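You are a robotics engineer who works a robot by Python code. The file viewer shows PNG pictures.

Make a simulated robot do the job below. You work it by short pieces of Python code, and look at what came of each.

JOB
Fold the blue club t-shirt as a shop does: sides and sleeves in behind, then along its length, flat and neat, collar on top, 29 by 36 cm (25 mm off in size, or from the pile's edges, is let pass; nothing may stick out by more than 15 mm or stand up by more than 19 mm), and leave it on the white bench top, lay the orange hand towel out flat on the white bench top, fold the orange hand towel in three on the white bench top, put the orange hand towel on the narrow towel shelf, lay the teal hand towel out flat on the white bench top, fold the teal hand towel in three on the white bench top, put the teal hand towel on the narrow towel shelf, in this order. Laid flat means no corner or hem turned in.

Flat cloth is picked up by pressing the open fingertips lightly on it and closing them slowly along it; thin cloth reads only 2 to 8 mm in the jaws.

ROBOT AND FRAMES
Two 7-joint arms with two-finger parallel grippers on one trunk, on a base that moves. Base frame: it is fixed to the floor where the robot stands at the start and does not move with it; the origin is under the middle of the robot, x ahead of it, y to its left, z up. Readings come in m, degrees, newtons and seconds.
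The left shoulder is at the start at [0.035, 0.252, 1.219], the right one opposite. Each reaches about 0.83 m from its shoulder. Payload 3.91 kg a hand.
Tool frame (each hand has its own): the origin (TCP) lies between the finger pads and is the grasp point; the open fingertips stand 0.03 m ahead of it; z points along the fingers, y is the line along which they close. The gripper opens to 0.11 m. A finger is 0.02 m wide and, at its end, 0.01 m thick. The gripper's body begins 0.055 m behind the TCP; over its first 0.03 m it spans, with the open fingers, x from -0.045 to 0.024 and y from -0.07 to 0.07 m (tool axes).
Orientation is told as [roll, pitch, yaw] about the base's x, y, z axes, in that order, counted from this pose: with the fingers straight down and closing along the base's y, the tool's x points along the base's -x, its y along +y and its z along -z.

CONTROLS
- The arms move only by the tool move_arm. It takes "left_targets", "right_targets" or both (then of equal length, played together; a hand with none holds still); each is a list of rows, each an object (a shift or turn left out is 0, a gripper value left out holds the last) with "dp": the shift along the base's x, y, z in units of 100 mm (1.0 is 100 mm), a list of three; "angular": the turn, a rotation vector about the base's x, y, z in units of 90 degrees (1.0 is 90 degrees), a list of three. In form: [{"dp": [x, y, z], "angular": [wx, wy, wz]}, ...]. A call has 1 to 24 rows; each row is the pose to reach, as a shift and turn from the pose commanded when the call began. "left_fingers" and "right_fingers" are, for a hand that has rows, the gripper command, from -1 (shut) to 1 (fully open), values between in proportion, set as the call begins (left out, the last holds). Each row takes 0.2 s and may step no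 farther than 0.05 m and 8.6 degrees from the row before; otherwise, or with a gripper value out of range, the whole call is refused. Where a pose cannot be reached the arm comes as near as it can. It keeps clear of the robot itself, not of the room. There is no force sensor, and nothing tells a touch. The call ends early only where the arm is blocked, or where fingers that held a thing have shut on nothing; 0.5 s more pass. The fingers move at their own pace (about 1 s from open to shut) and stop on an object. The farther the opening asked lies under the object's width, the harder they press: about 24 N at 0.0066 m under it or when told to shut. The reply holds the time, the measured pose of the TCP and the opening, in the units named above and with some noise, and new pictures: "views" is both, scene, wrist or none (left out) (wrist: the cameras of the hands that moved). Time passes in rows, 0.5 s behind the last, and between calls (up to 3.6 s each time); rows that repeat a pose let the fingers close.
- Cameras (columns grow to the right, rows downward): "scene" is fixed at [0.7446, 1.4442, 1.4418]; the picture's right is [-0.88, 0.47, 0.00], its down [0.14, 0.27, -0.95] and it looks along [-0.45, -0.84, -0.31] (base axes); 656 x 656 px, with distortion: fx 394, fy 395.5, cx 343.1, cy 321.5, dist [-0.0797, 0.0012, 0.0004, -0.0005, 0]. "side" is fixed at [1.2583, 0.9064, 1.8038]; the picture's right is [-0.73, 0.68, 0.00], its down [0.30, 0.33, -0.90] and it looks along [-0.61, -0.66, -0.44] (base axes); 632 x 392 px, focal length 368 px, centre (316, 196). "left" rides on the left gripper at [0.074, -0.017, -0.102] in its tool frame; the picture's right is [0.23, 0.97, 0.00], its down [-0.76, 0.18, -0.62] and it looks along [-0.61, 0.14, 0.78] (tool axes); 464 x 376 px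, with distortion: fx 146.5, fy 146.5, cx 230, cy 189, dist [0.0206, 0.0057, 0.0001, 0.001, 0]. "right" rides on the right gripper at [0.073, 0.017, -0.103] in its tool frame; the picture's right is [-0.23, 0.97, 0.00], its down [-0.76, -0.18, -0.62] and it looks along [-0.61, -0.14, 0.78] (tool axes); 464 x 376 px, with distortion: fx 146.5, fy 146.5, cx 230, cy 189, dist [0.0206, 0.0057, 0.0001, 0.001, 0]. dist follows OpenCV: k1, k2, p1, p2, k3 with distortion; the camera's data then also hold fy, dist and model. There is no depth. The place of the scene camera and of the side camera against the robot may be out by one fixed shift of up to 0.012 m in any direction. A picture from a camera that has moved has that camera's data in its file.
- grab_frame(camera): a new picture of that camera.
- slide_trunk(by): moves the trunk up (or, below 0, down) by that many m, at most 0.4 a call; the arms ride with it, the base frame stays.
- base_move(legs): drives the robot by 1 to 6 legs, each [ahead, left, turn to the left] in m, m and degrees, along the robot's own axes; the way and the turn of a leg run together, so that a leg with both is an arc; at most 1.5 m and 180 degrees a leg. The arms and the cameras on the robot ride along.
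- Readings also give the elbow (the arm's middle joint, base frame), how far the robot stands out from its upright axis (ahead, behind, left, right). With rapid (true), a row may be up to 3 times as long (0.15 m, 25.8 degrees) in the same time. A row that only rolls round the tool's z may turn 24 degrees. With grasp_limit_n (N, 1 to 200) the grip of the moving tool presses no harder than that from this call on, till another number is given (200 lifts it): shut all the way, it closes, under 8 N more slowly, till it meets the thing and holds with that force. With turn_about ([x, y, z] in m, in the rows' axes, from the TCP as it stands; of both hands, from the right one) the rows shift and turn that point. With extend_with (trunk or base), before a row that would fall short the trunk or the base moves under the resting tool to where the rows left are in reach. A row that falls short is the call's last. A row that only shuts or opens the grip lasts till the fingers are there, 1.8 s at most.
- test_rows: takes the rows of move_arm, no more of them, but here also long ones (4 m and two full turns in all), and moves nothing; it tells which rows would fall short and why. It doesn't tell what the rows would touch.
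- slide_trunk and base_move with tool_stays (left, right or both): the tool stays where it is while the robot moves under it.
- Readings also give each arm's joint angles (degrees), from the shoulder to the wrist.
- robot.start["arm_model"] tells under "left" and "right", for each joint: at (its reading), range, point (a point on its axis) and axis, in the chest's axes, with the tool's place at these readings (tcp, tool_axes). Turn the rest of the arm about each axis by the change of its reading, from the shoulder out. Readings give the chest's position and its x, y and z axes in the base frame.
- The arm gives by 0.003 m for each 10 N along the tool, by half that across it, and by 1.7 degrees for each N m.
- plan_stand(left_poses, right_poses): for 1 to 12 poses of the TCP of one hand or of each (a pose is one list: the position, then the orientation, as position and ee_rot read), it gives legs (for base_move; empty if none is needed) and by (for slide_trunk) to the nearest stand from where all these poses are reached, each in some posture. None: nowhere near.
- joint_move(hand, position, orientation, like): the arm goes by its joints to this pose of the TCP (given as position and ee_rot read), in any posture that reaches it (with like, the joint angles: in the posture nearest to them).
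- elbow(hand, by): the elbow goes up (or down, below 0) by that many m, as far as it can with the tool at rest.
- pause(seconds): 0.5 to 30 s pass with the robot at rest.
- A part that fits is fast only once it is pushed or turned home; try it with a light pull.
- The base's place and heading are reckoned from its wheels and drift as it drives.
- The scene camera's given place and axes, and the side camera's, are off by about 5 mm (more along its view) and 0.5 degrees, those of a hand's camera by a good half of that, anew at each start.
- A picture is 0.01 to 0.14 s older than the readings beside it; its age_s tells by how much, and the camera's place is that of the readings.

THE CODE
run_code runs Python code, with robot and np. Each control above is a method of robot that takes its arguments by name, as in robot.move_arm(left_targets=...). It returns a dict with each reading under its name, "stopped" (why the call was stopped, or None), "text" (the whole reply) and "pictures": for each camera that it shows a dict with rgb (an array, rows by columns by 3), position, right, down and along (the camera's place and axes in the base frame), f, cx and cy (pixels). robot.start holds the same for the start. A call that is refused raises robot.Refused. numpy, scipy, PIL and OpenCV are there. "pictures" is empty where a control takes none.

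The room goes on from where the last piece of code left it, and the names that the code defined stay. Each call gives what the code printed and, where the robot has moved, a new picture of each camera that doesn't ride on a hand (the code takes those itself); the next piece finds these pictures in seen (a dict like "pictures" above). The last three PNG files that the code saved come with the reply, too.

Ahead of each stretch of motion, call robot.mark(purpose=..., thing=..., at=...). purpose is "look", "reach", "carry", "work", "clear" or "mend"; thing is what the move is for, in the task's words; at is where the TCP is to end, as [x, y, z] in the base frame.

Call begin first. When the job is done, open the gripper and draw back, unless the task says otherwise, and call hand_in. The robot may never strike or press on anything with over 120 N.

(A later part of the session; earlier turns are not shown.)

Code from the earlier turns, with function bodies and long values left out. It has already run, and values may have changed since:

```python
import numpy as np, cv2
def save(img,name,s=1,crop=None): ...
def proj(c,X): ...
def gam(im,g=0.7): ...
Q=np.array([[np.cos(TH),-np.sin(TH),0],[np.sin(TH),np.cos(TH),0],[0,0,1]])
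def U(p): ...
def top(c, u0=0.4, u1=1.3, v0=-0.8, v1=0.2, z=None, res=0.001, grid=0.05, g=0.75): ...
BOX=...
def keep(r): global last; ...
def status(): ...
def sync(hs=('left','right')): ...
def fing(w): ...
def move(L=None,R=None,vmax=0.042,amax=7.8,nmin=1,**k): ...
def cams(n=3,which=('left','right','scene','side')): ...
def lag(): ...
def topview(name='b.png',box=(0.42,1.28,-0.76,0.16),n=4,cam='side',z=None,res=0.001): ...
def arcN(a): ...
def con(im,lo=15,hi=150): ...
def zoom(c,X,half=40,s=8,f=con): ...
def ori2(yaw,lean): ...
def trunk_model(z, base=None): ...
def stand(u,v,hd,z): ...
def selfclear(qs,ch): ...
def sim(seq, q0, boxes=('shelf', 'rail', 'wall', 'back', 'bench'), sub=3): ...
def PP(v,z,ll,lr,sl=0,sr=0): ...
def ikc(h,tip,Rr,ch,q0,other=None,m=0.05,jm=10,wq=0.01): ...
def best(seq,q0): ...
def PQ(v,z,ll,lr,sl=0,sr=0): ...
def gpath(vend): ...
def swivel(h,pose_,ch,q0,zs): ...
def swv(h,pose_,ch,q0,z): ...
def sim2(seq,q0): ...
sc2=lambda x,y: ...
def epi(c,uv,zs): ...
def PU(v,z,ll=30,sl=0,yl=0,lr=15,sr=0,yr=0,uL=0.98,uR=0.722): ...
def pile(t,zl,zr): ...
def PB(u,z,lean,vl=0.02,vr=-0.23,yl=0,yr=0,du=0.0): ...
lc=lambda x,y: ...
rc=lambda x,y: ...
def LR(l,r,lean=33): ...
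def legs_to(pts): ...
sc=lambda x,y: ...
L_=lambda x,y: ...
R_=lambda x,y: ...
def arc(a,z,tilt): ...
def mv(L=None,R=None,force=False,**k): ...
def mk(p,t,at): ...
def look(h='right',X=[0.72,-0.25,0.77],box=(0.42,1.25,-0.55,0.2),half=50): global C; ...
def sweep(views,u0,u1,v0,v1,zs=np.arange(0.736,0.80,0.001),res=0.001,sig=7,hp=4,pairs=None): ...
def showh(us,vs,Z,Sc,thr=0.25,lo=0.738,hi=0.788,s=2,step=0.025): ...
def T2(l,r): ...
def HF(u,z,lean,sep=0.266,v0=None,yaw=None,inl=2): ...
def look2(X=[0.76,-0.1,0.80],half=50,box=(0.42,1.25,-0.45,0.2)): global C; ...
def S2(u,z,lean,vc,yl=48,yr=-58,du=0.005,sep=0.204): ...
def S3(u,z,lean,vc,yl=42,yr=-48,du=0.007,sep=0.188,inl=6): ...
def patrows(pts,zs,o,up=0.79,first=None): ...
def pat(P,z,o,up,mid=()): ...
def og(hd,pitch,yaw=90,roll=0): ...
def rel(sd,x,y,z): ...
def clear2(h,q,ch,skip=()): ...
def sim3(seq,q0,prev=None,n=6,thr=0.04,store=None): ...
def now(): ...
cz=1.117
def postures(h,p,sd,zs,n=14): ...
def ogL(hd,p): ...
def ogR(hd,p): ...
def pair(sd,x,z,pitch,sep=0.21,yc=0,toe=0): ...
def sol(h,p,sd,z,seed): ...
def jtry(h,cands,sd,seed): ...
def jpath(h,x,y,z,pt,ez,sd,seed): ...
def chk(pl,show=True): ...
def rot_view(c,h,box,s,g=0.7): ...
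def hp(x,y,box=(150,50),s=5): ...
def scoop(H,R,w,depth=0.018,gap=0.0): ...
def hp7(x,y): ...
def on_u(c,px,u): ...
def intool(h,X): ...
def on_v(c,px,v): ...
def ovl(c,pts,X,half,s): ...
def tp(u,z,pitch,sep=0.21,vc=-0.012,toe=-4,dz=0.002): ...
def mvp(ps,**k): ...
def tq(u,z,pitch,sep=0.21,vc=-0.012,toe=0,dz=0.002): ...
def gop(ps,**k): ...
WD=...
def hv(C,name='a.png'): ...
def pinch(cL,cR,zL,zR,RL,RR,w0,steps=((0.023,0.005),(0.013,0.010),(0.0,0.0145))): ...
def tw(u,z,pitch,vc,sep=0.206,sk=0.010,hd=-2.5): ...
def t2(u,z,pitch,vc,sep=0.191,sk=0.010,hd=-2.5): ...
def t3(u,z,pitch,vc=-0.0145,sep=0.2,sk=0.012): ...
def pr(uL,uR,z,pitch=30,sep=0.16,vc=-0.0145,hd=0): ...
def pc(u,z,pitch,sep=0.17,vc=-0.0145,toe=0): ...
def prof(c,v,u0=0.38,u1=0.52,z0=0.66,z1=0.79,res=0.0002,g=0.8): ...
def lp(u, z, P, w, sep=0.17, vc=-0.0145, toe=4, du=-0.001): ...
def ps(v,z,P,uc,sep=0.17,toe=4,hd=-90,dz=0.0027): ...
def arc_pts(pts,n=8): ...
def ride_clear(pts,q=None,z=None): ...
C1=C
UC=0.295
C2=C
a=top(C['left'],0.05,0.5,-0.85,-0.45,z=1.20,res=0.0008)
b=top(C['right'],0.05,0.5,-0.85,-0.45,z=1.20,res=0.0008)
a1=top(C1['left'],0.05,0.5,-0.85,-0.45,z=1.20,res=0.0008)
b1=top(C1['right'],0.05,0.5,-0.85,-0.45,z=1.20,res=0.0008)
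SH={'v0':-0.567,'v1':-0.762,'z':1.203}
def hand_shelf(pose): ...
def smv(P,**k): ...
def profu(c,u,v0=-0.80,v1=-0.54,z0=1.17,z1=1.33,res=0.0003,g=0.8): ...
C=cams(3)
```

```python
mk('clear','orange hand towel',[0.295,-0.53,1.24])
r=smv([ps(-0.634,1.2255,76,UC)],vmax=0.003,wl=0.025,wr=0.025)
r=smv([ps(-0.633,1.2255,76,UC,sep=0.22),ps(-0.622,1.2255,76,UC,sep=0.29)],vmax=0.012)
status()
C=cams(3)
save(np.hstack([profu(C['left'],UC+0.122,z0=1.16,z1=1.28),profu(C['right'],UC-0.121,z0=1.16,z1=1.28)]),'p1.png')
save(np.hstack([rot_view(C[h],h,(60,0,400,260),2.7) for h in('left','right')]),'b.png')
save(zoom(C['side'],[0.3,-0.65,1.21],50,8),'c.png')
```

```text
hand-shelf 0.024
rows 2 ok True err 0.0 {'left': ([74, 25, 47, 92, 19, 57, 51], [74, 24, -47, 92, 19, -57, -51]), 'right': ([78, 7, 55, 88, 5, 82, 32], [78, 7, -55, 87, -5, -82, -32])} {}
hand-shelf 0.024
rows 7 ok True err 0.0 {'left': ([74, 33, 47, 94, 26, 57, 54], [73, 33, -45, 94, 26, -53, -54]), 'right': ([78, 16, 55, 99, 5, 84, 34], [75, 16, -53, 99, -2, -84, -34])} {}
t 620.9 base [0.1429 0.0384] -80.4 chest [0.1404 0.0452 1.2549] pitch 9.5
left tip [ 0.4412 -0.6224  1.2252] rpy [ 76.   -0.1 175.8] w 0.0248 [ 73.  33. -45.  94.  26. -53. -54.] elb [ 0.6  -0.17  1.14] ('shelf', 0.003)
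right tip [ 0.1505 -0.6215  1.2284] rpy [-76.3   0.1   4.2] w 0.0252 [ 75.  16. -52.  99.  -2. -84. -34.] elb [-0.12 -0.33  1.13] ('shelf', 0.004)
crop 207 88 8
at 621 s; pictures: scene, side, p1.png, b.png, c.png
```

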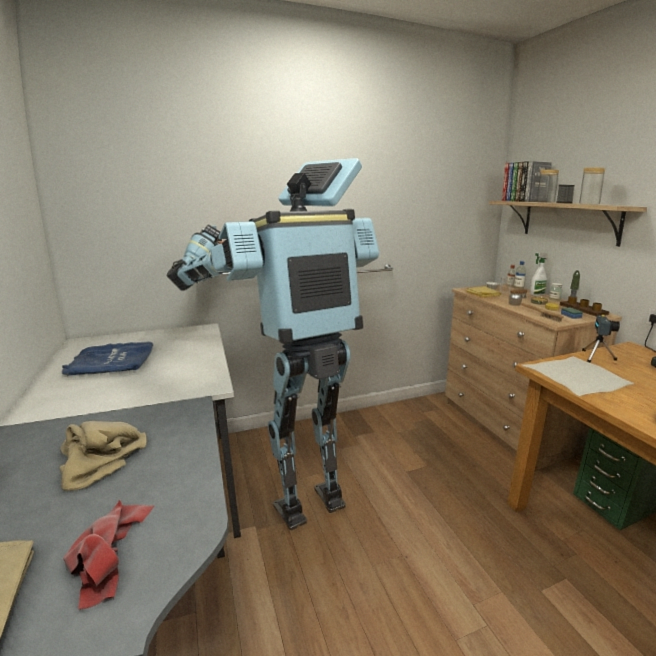

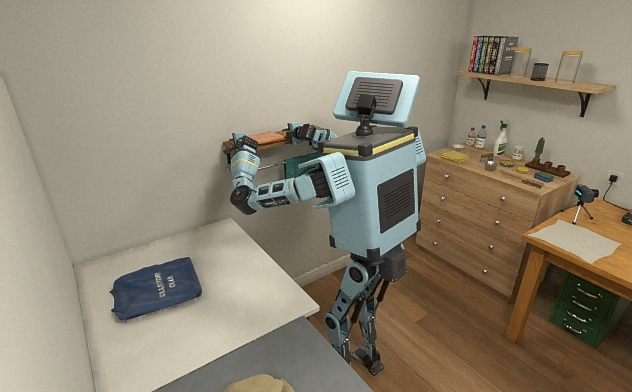

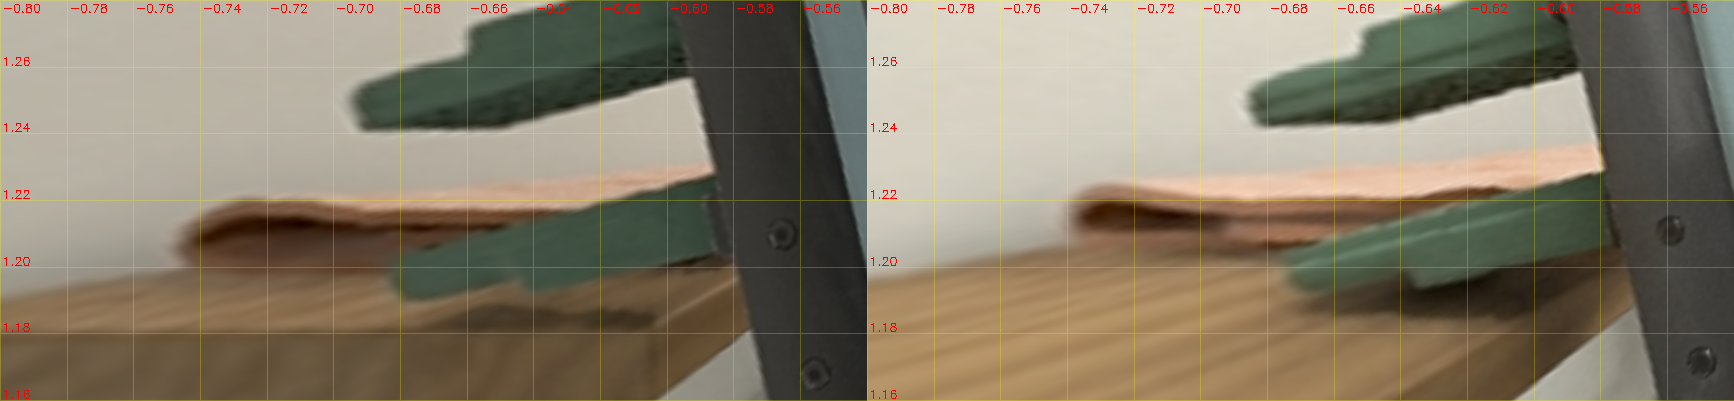

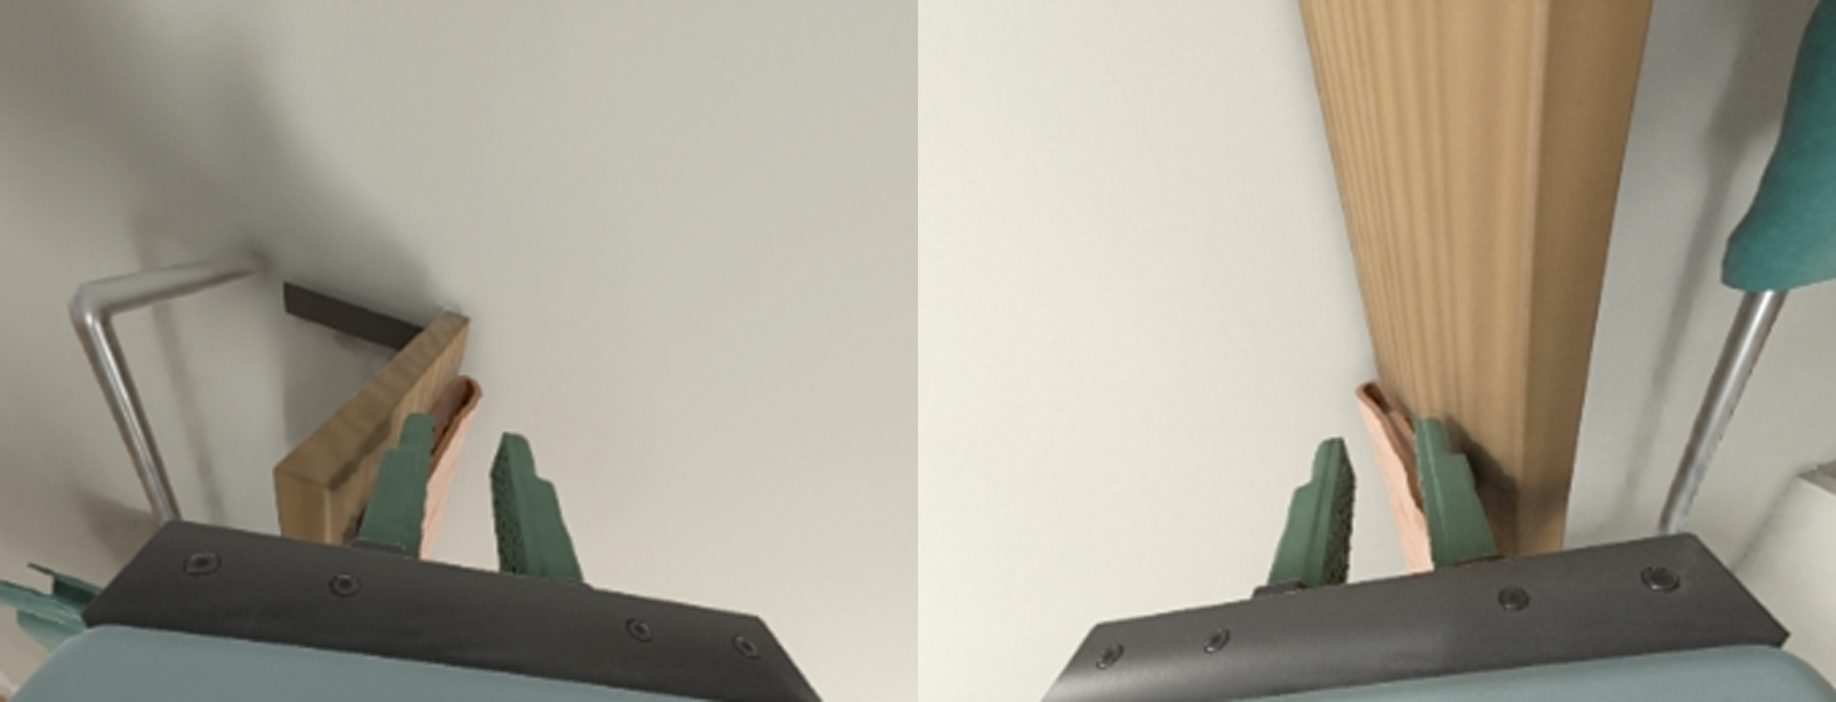

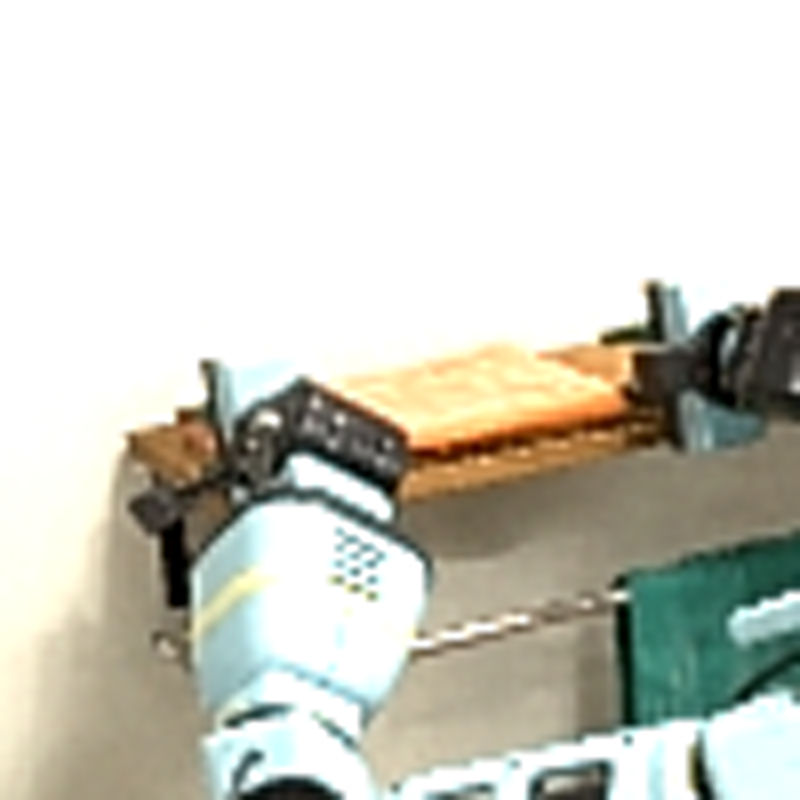

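```python
r=smv([ps(-0.59,1.236,77,UC,sep=0.285),ps(-0.535,1.25,80,0.275,sep=0.25,hd=-85)],vmax=0.025)
status()
C=cams(3)
save(np.hstack([rot_view(C[h],h,(60,0,400,260),2.7) for h in('left','right')]),'b.png')
save(np.hstack([top(C['side'],-0.2,0.55,-0.85,-0.45,z=1.215,res=0.001),top(C['left'],-0.2,0.55,-0.85,-0.45,z=1.21,res=0.001),top(C['right'],-0.2,0.55,-0.85,-0.45,z=1.212,res=0.001)]),'a.png')
save(zoom(C['side'],[0.3,-0.65,1.21],50,8),'c.png')
print([ (np.round(a[0],3)) for a,b in WD])
```

```text
hand-shelf 0.046
rows 6 ok True err 0.0 {'left': ([72, 36, 44, 119, 26, 73, 53], [67, 34, -43, 119, 13, -73, -41]), 'right': ([75, 19, 53, 117, 3, 92, 35], [73, 19, -53, 117, -3, -92, -35])} {}
t 622.6 base [0.1429 0.0384] -80.4 chest [0.1404 0.0453 1.2549] pitch 9.5
left tip [ 0.4008 -0.524   1.2501] rpy [  80.     0.2 -179. ] w 0.0248 [ 67.  35. -43. 119.  13. -73. -42.] elb [ 0.6  -0.15  1.12] ('shelf', 0.101)
right tip [ 0.1505 -0.5457  1.2527] rpy [-80.   -0.1   8.9] w 0.0252 [ 72.  19. -52. 117.  -3. -92. -35.] elb [-0.14 -0.32  1.12] ('shelf', 0.08)
crop 207 88 8
[array([0.482, 0.1  , 0.758]), array([0.469, 0.11 , 0.759]), array([0.47 , 0.123, 0.772]), array([0.5  , 0.123, 0.788]), array([0.54 , 0.121, 0.8  ]), array([0.578, 0.123, 0.812]), array([0.614, 0.127, 0.824]), array([0.646, 0.132, 0.836]), array([0.674, 0.14 , 0.847]), array([0.695, 0.148, 0.855])]
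at 623 s; pictures: scene, side, b.png, a.png, c.png
```

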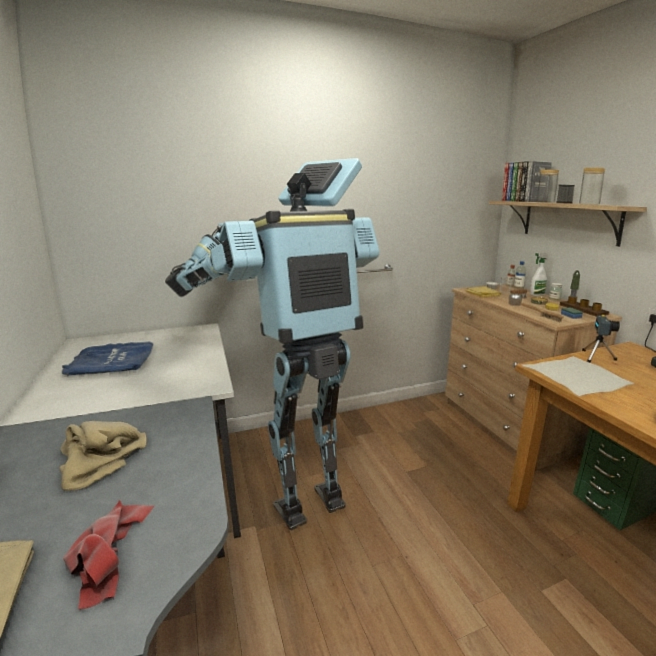

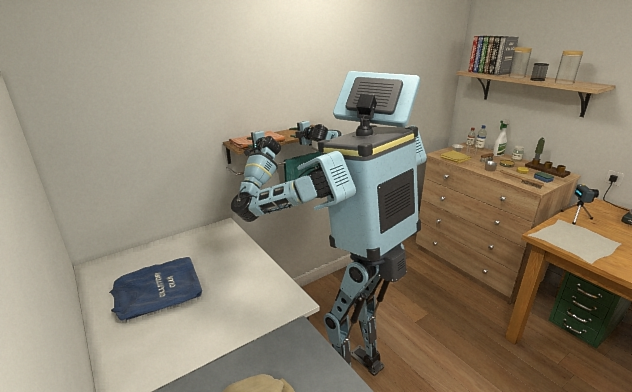

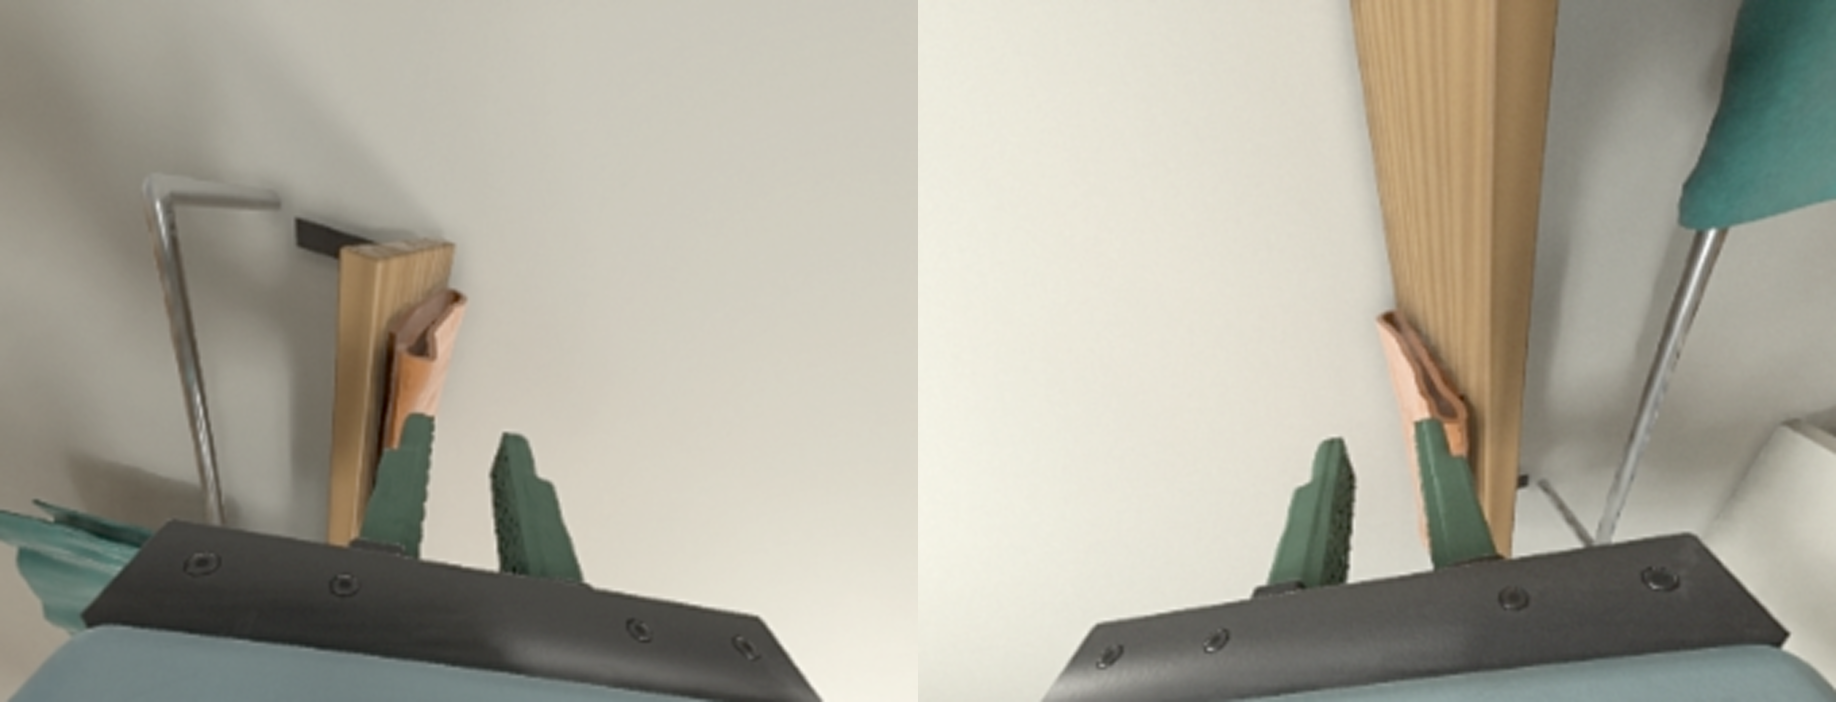

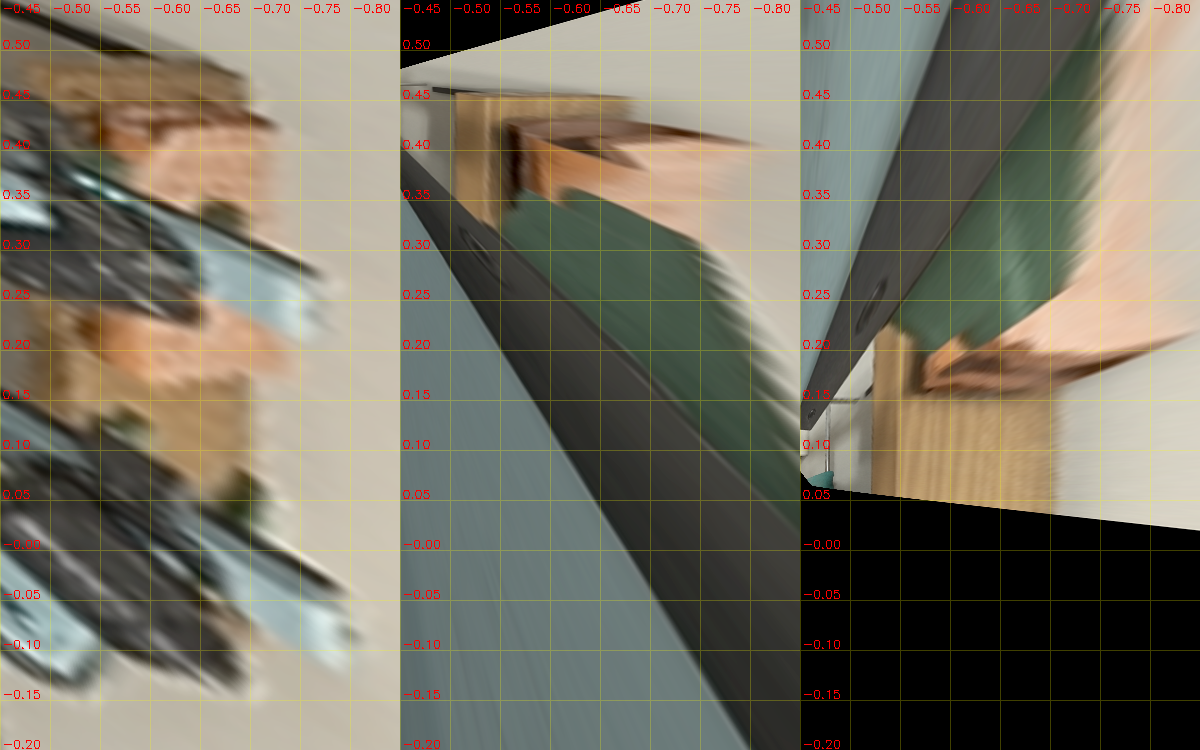

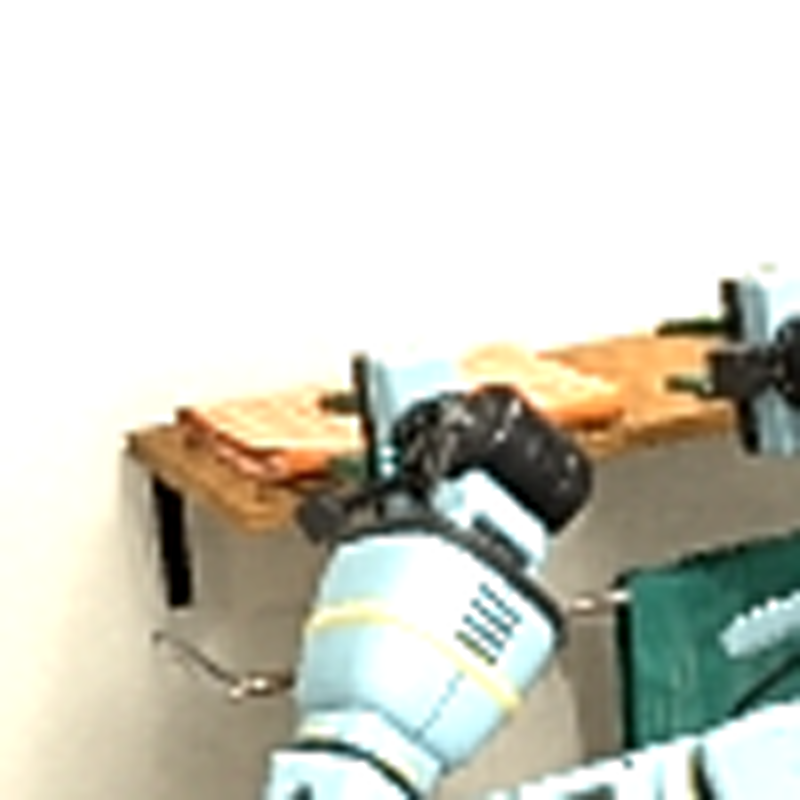

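```python
BOX['shelf']=([-0.145,-0.77,1.172],[0.455,-0.56,1.225]); BOX['rail']=([-0.13,-0.77,0.82],[0.45,-0.62,1.07])
save(np.hstack([rot_view(C[h],h,(0,0,464,376),2) for h in('left','right')]),'b.png')
Ts=(0.035,0.05,-90)
print(ride_clear([Ts]))
q0,pv=now(); T1=Ts+(1.255,); T2=Ts+(cz,)
_=sim3([(T1,None,None),(T1,)+pair(Ts,0.56,1.02,100,sep=0.22),(T2,)+pair(Ts,0.56,0.88,100,sep=0.22),(T2,)+pair(Ts,0.62,0.83,116,sep=0.21),(T2,)+pair(Ts,0.70,0.85,117,sep=0.21)],q0,pv)
```

```text
({'lshelf': 0.083, 'rshelf': 0.087}, np.float64(0.377))
(0.035, 0.05, -90.0, 1.255) [ 0.2  -0.55  1.24] [-0.05 -0.53  1.25]  {}
       l [ 67  35 -43 119  13 -73 -42] j6 72-72 j4<119 [ 0.46 -0.22  1.11] r [ 72  19 -52 117  -3 -92 -35] j6 91-91 j4<116 [-0.3  -0.26  1.12]
(0.035, 0.05, -90.0, 1.255) [ 0.15 -0.51  1.02] [-0.07 -0.51  1.02]  {}
       l [ 36  24 -58 102 -64 -58  -1] j6 57-69 j4<120 [ 0.4  -0.12  0.98] r [ 46  28 -72 102 -58 -67   5] j6 67-86 j4<118 [-0.35 -0.15  1.01]
(0.035, 0.05, -90.0, 1.117) [ 0.15 -0.51  0.88] [-0.07 -0.51  0.88]  {'lbench': 0.022}
       l [ 45  24 -55 112 -67 -58  -6] j6 58-58 j4<111 [ 0.4  -0.12  0.81] r [ 56  29 -68 112 -63 -68  -1] j6 67-68 j4<111 [-0.36 -0.17  0.84]
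(0.035, 0.05, -90.0, 1.117) [ 0.14 -0.57  0.83] [-0.07 -0.57  0.83]  {'lbench': 0.025}
       l [ 55  17 -62  78 -96 -63  31] j6 56-62 j4<106 [ 0.36 -0.17  0.82] r [ 62  20 -73  78 -87 -70  31] j6 66-69 j4<106 [-0.3  -0.2   0.84]
(0.035, 0.05, -90.0, 1.117) [ 0.14 -0.65  0.85] [-0.07 -0.65  0.85]  {'lrail': 0.03, 'rrail': 0.03}
       l [ 66  11 -62  60 -96 -59  40] j6 58-61 j4<75 [ 0.32 -0.23  0.85] r [ 70  13 -72  60 -87 -65  40] j6 64-68 j4<75 [-0.26 -0.24  0.87]
at 623 s; pictures: b.png
```

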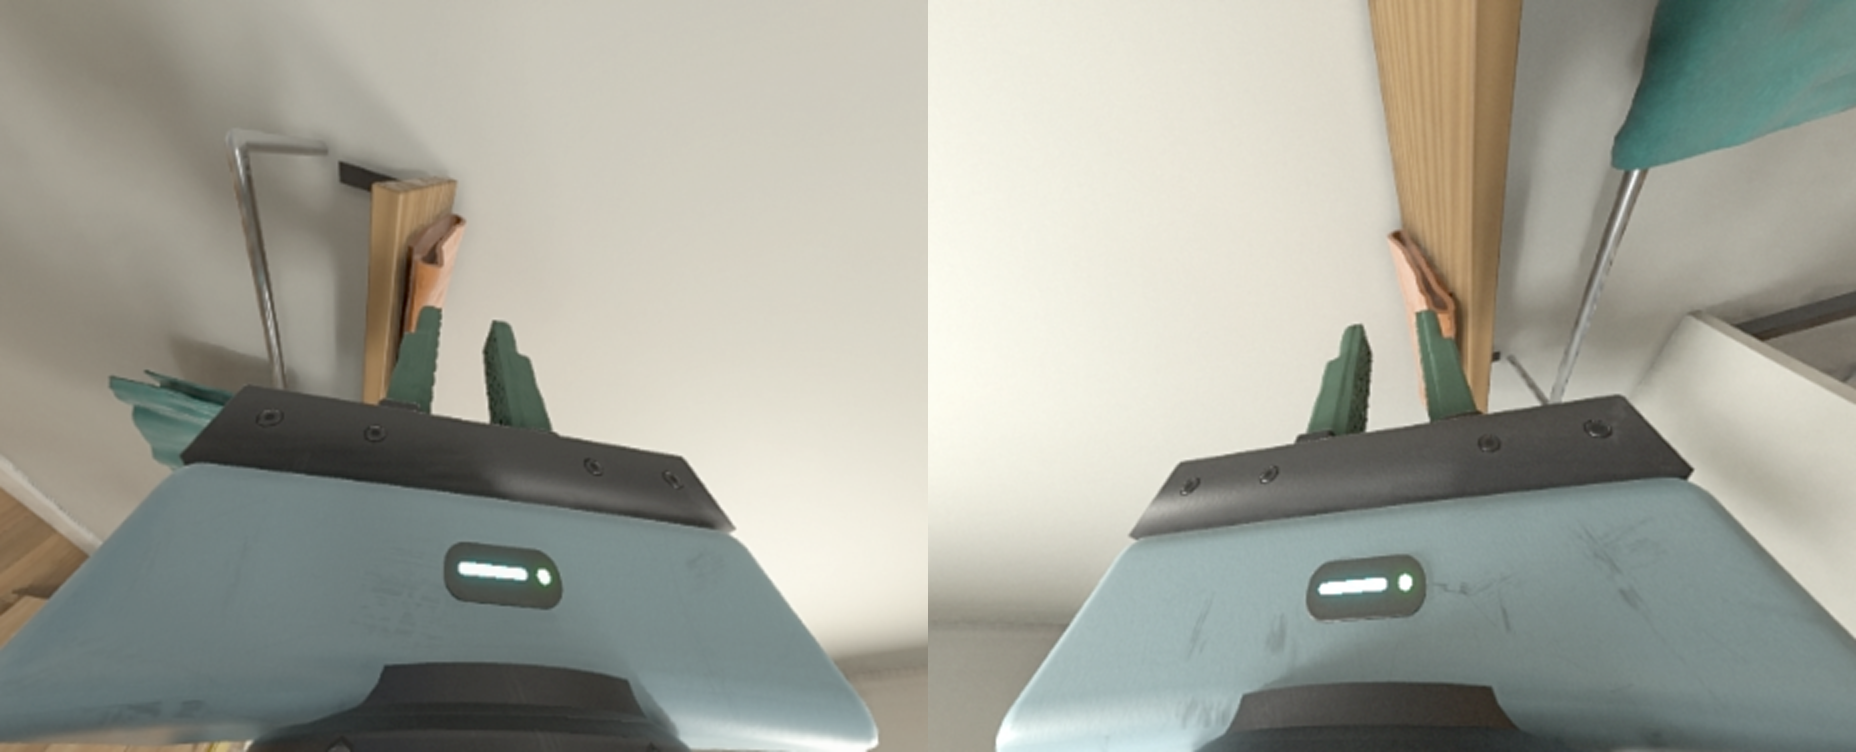

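```python
Ts=(0.0,0.05,-87)
mk('reach','teal hand towel',[0.04,-0.60,0.85])
print(ride_clear([Ts]))
r=keep(robot.base_move(legs=legs_to([Ts]))); print(r['stopped']); sync(); status()
r=mvp([pair(Ts,0.57,1.14,90,sep=0.23),pair(Ts,0.56,1.02,100,sep=0.22)],vmax=0.045,wl=0.042,wr=0.042)
status()
Ca=cams(3)
save(np.hstack([rot_view(Ca[h],h,(0,0,464,376),2) for h in('left','right')]),'b.png')
```

```text
({'lshelf': 0.092, 'rshelf': 0.087}, np.float64(0.382))
None
t 624.3 base [-0.0054  0.0504] -87.2 chest [-0.0047  0.056   1.2548] pitch 9.5
left tip [ 0.1886 -0.5395  1.2506] rpy [ 80.    0.3 174.3] w 0.0248 [ 68.  35. -43. 119.  13. -73. -42.] elb [ 0.44 -0.2   1.12] ('shelf', 0.096)
right tip [-0.0613 -0.5324  1.2528] rpy [-80.   -0.2   2.3] w 0.0252 [ 72.  19. -52. 116.  -3. -92. -35.] elb [-0.32 -0.28  1.12] ('shelf', 0.103)
rows 7 ok True err 0.0 {'left': ([64, 33, 63, 122, 62, 74, 38], [39, 26, -63, 102, -62, -61, 2]), 'right': ([69, 29, 71, 120, 59, 88, 33], [45, 27, -71, 102, -59, -67, 5])} {}
t 626.2 base [-0.0058  0.0503] -87.2 chest [-0.0029  0.0556  1.2551] pitch 9.5
left tip [ 0.1405 -0.5034  1.02  ] rpy [ 100.3   -0.2 -177. ] w 0.0418 [ 38.  26. -61. 102. -63. -60.   2.] elb [ 0.38 -0.1   0.98] ('shelf', 0.173)
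right tip [-0.0781 -0.5151  1.0203] rpy [-100.2    0.2    2.9] w 0.0422 [ 44.  27. -69. 102. -60. -66.   4.] elb [-0.37 -0.17  1.  ] ('shelf', 0.164)
at 626 s; pictures: scene, side, b.png
```

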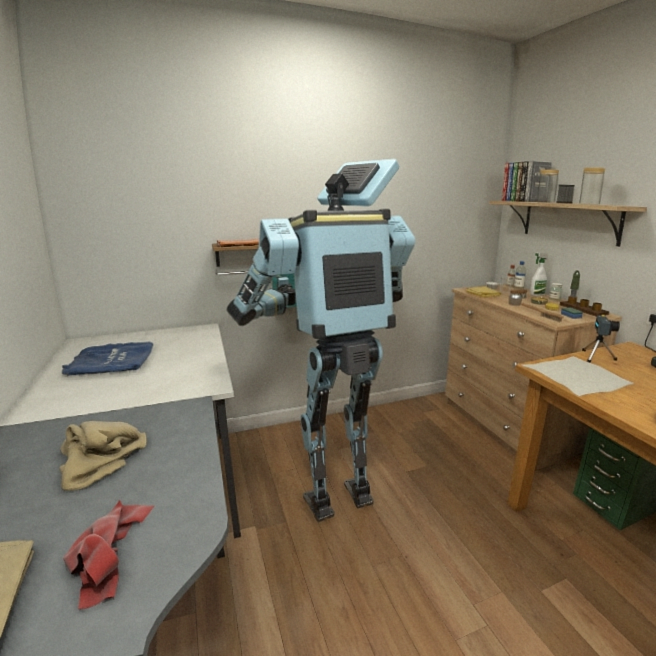

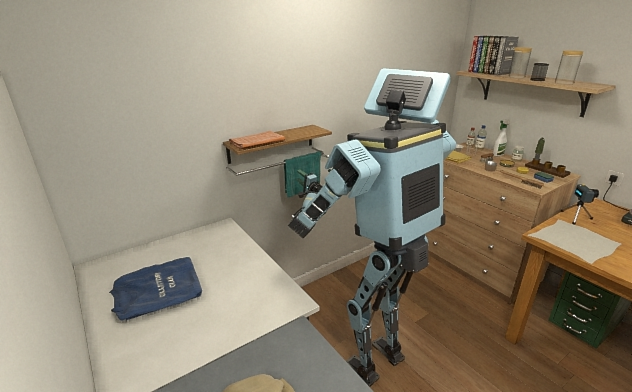

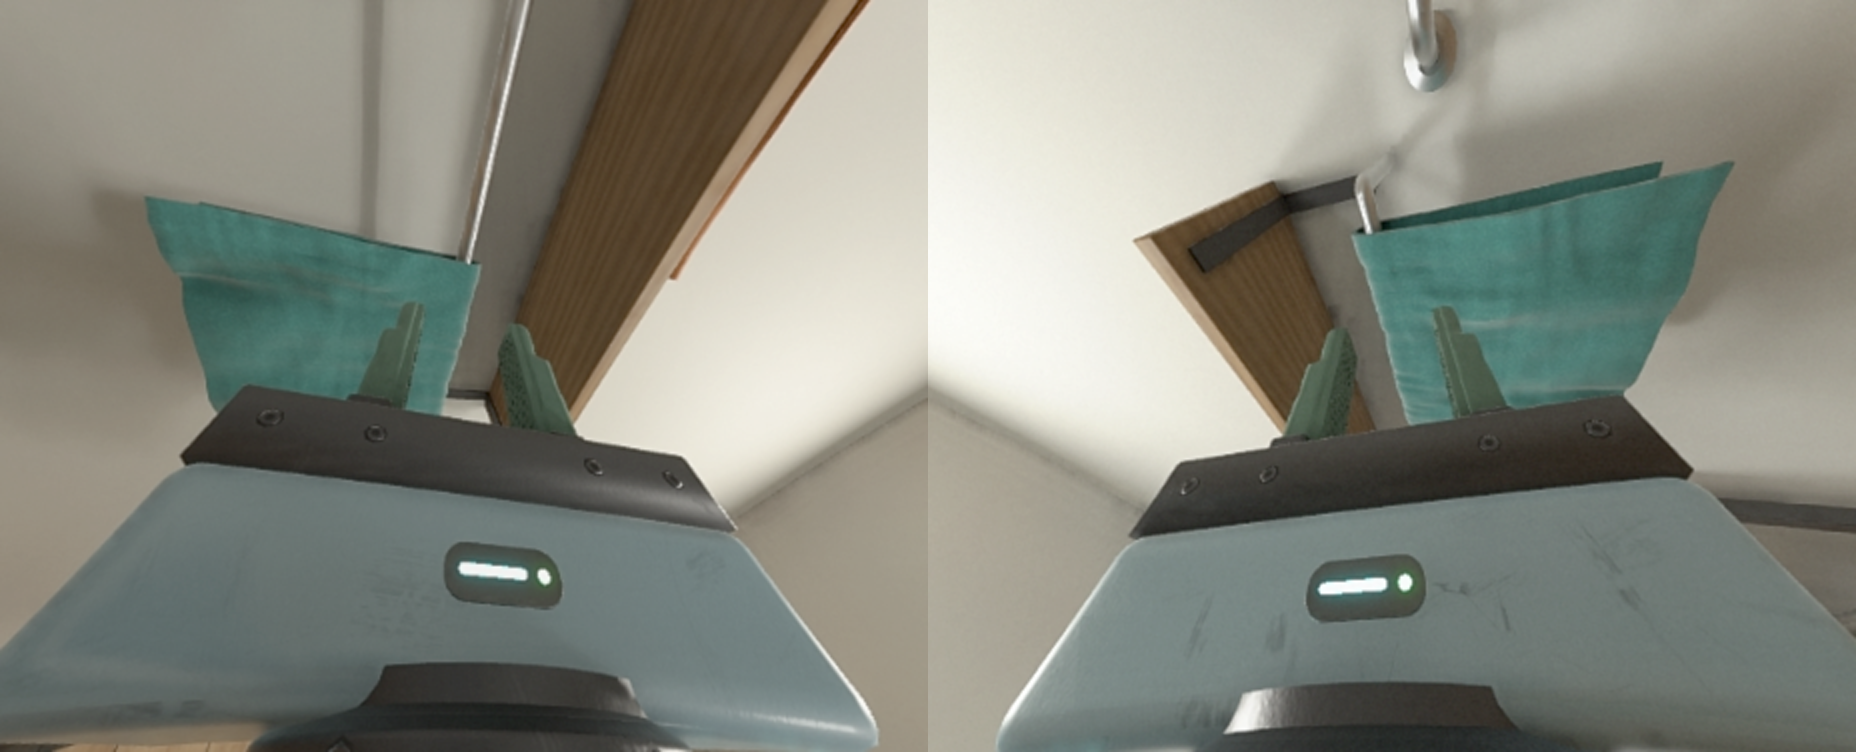

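```python
r=keep(robot.slide_trunk(by=-0.135)); print(r['stopped']); sync(); status()
Cb=cams(3)
save(np.hstack([rot_view(Cb[h],h,(0,0,464,376),2) for h in('left','right')]),'b.png')
save(np.hstack([rot_view(Ca['left'],'left',(50,70,230,220),5),rot_view(Ca['right'],'right',(260,50,440,200),5)]),'p1.png')
save(np.hstack([rot_view(Cb[h],h,(150,50,330,200),5) for h in('left','right')]),'p2.png')
```

```text
None
t 628.4 base [-0.0058  0.0503] -87.2 chest [ 0.0004 -0.0051  1.1147] pitch 29.4
left tip [ 0.1413 -0.5044  0.8854] rpy [  99.7   -0.3 -177.1] w 0.0418 [ 31.  11. -35. 114. -71. -39. -18.] elb [ 0.3  -0.04  0.78] ('rail', 0.175)
right tip [-0.0783 -0.5152  0.8859] rpy [-99.9   0.3   3.1] w 0.0422 [ 34.  13. -39. 114. -71. -42. -17.] elb [-0.3  -0.09  0.78] ('rail', 0.165)
at 628 s; pictures: scene, side, b.png, p1.png, p2.png
```

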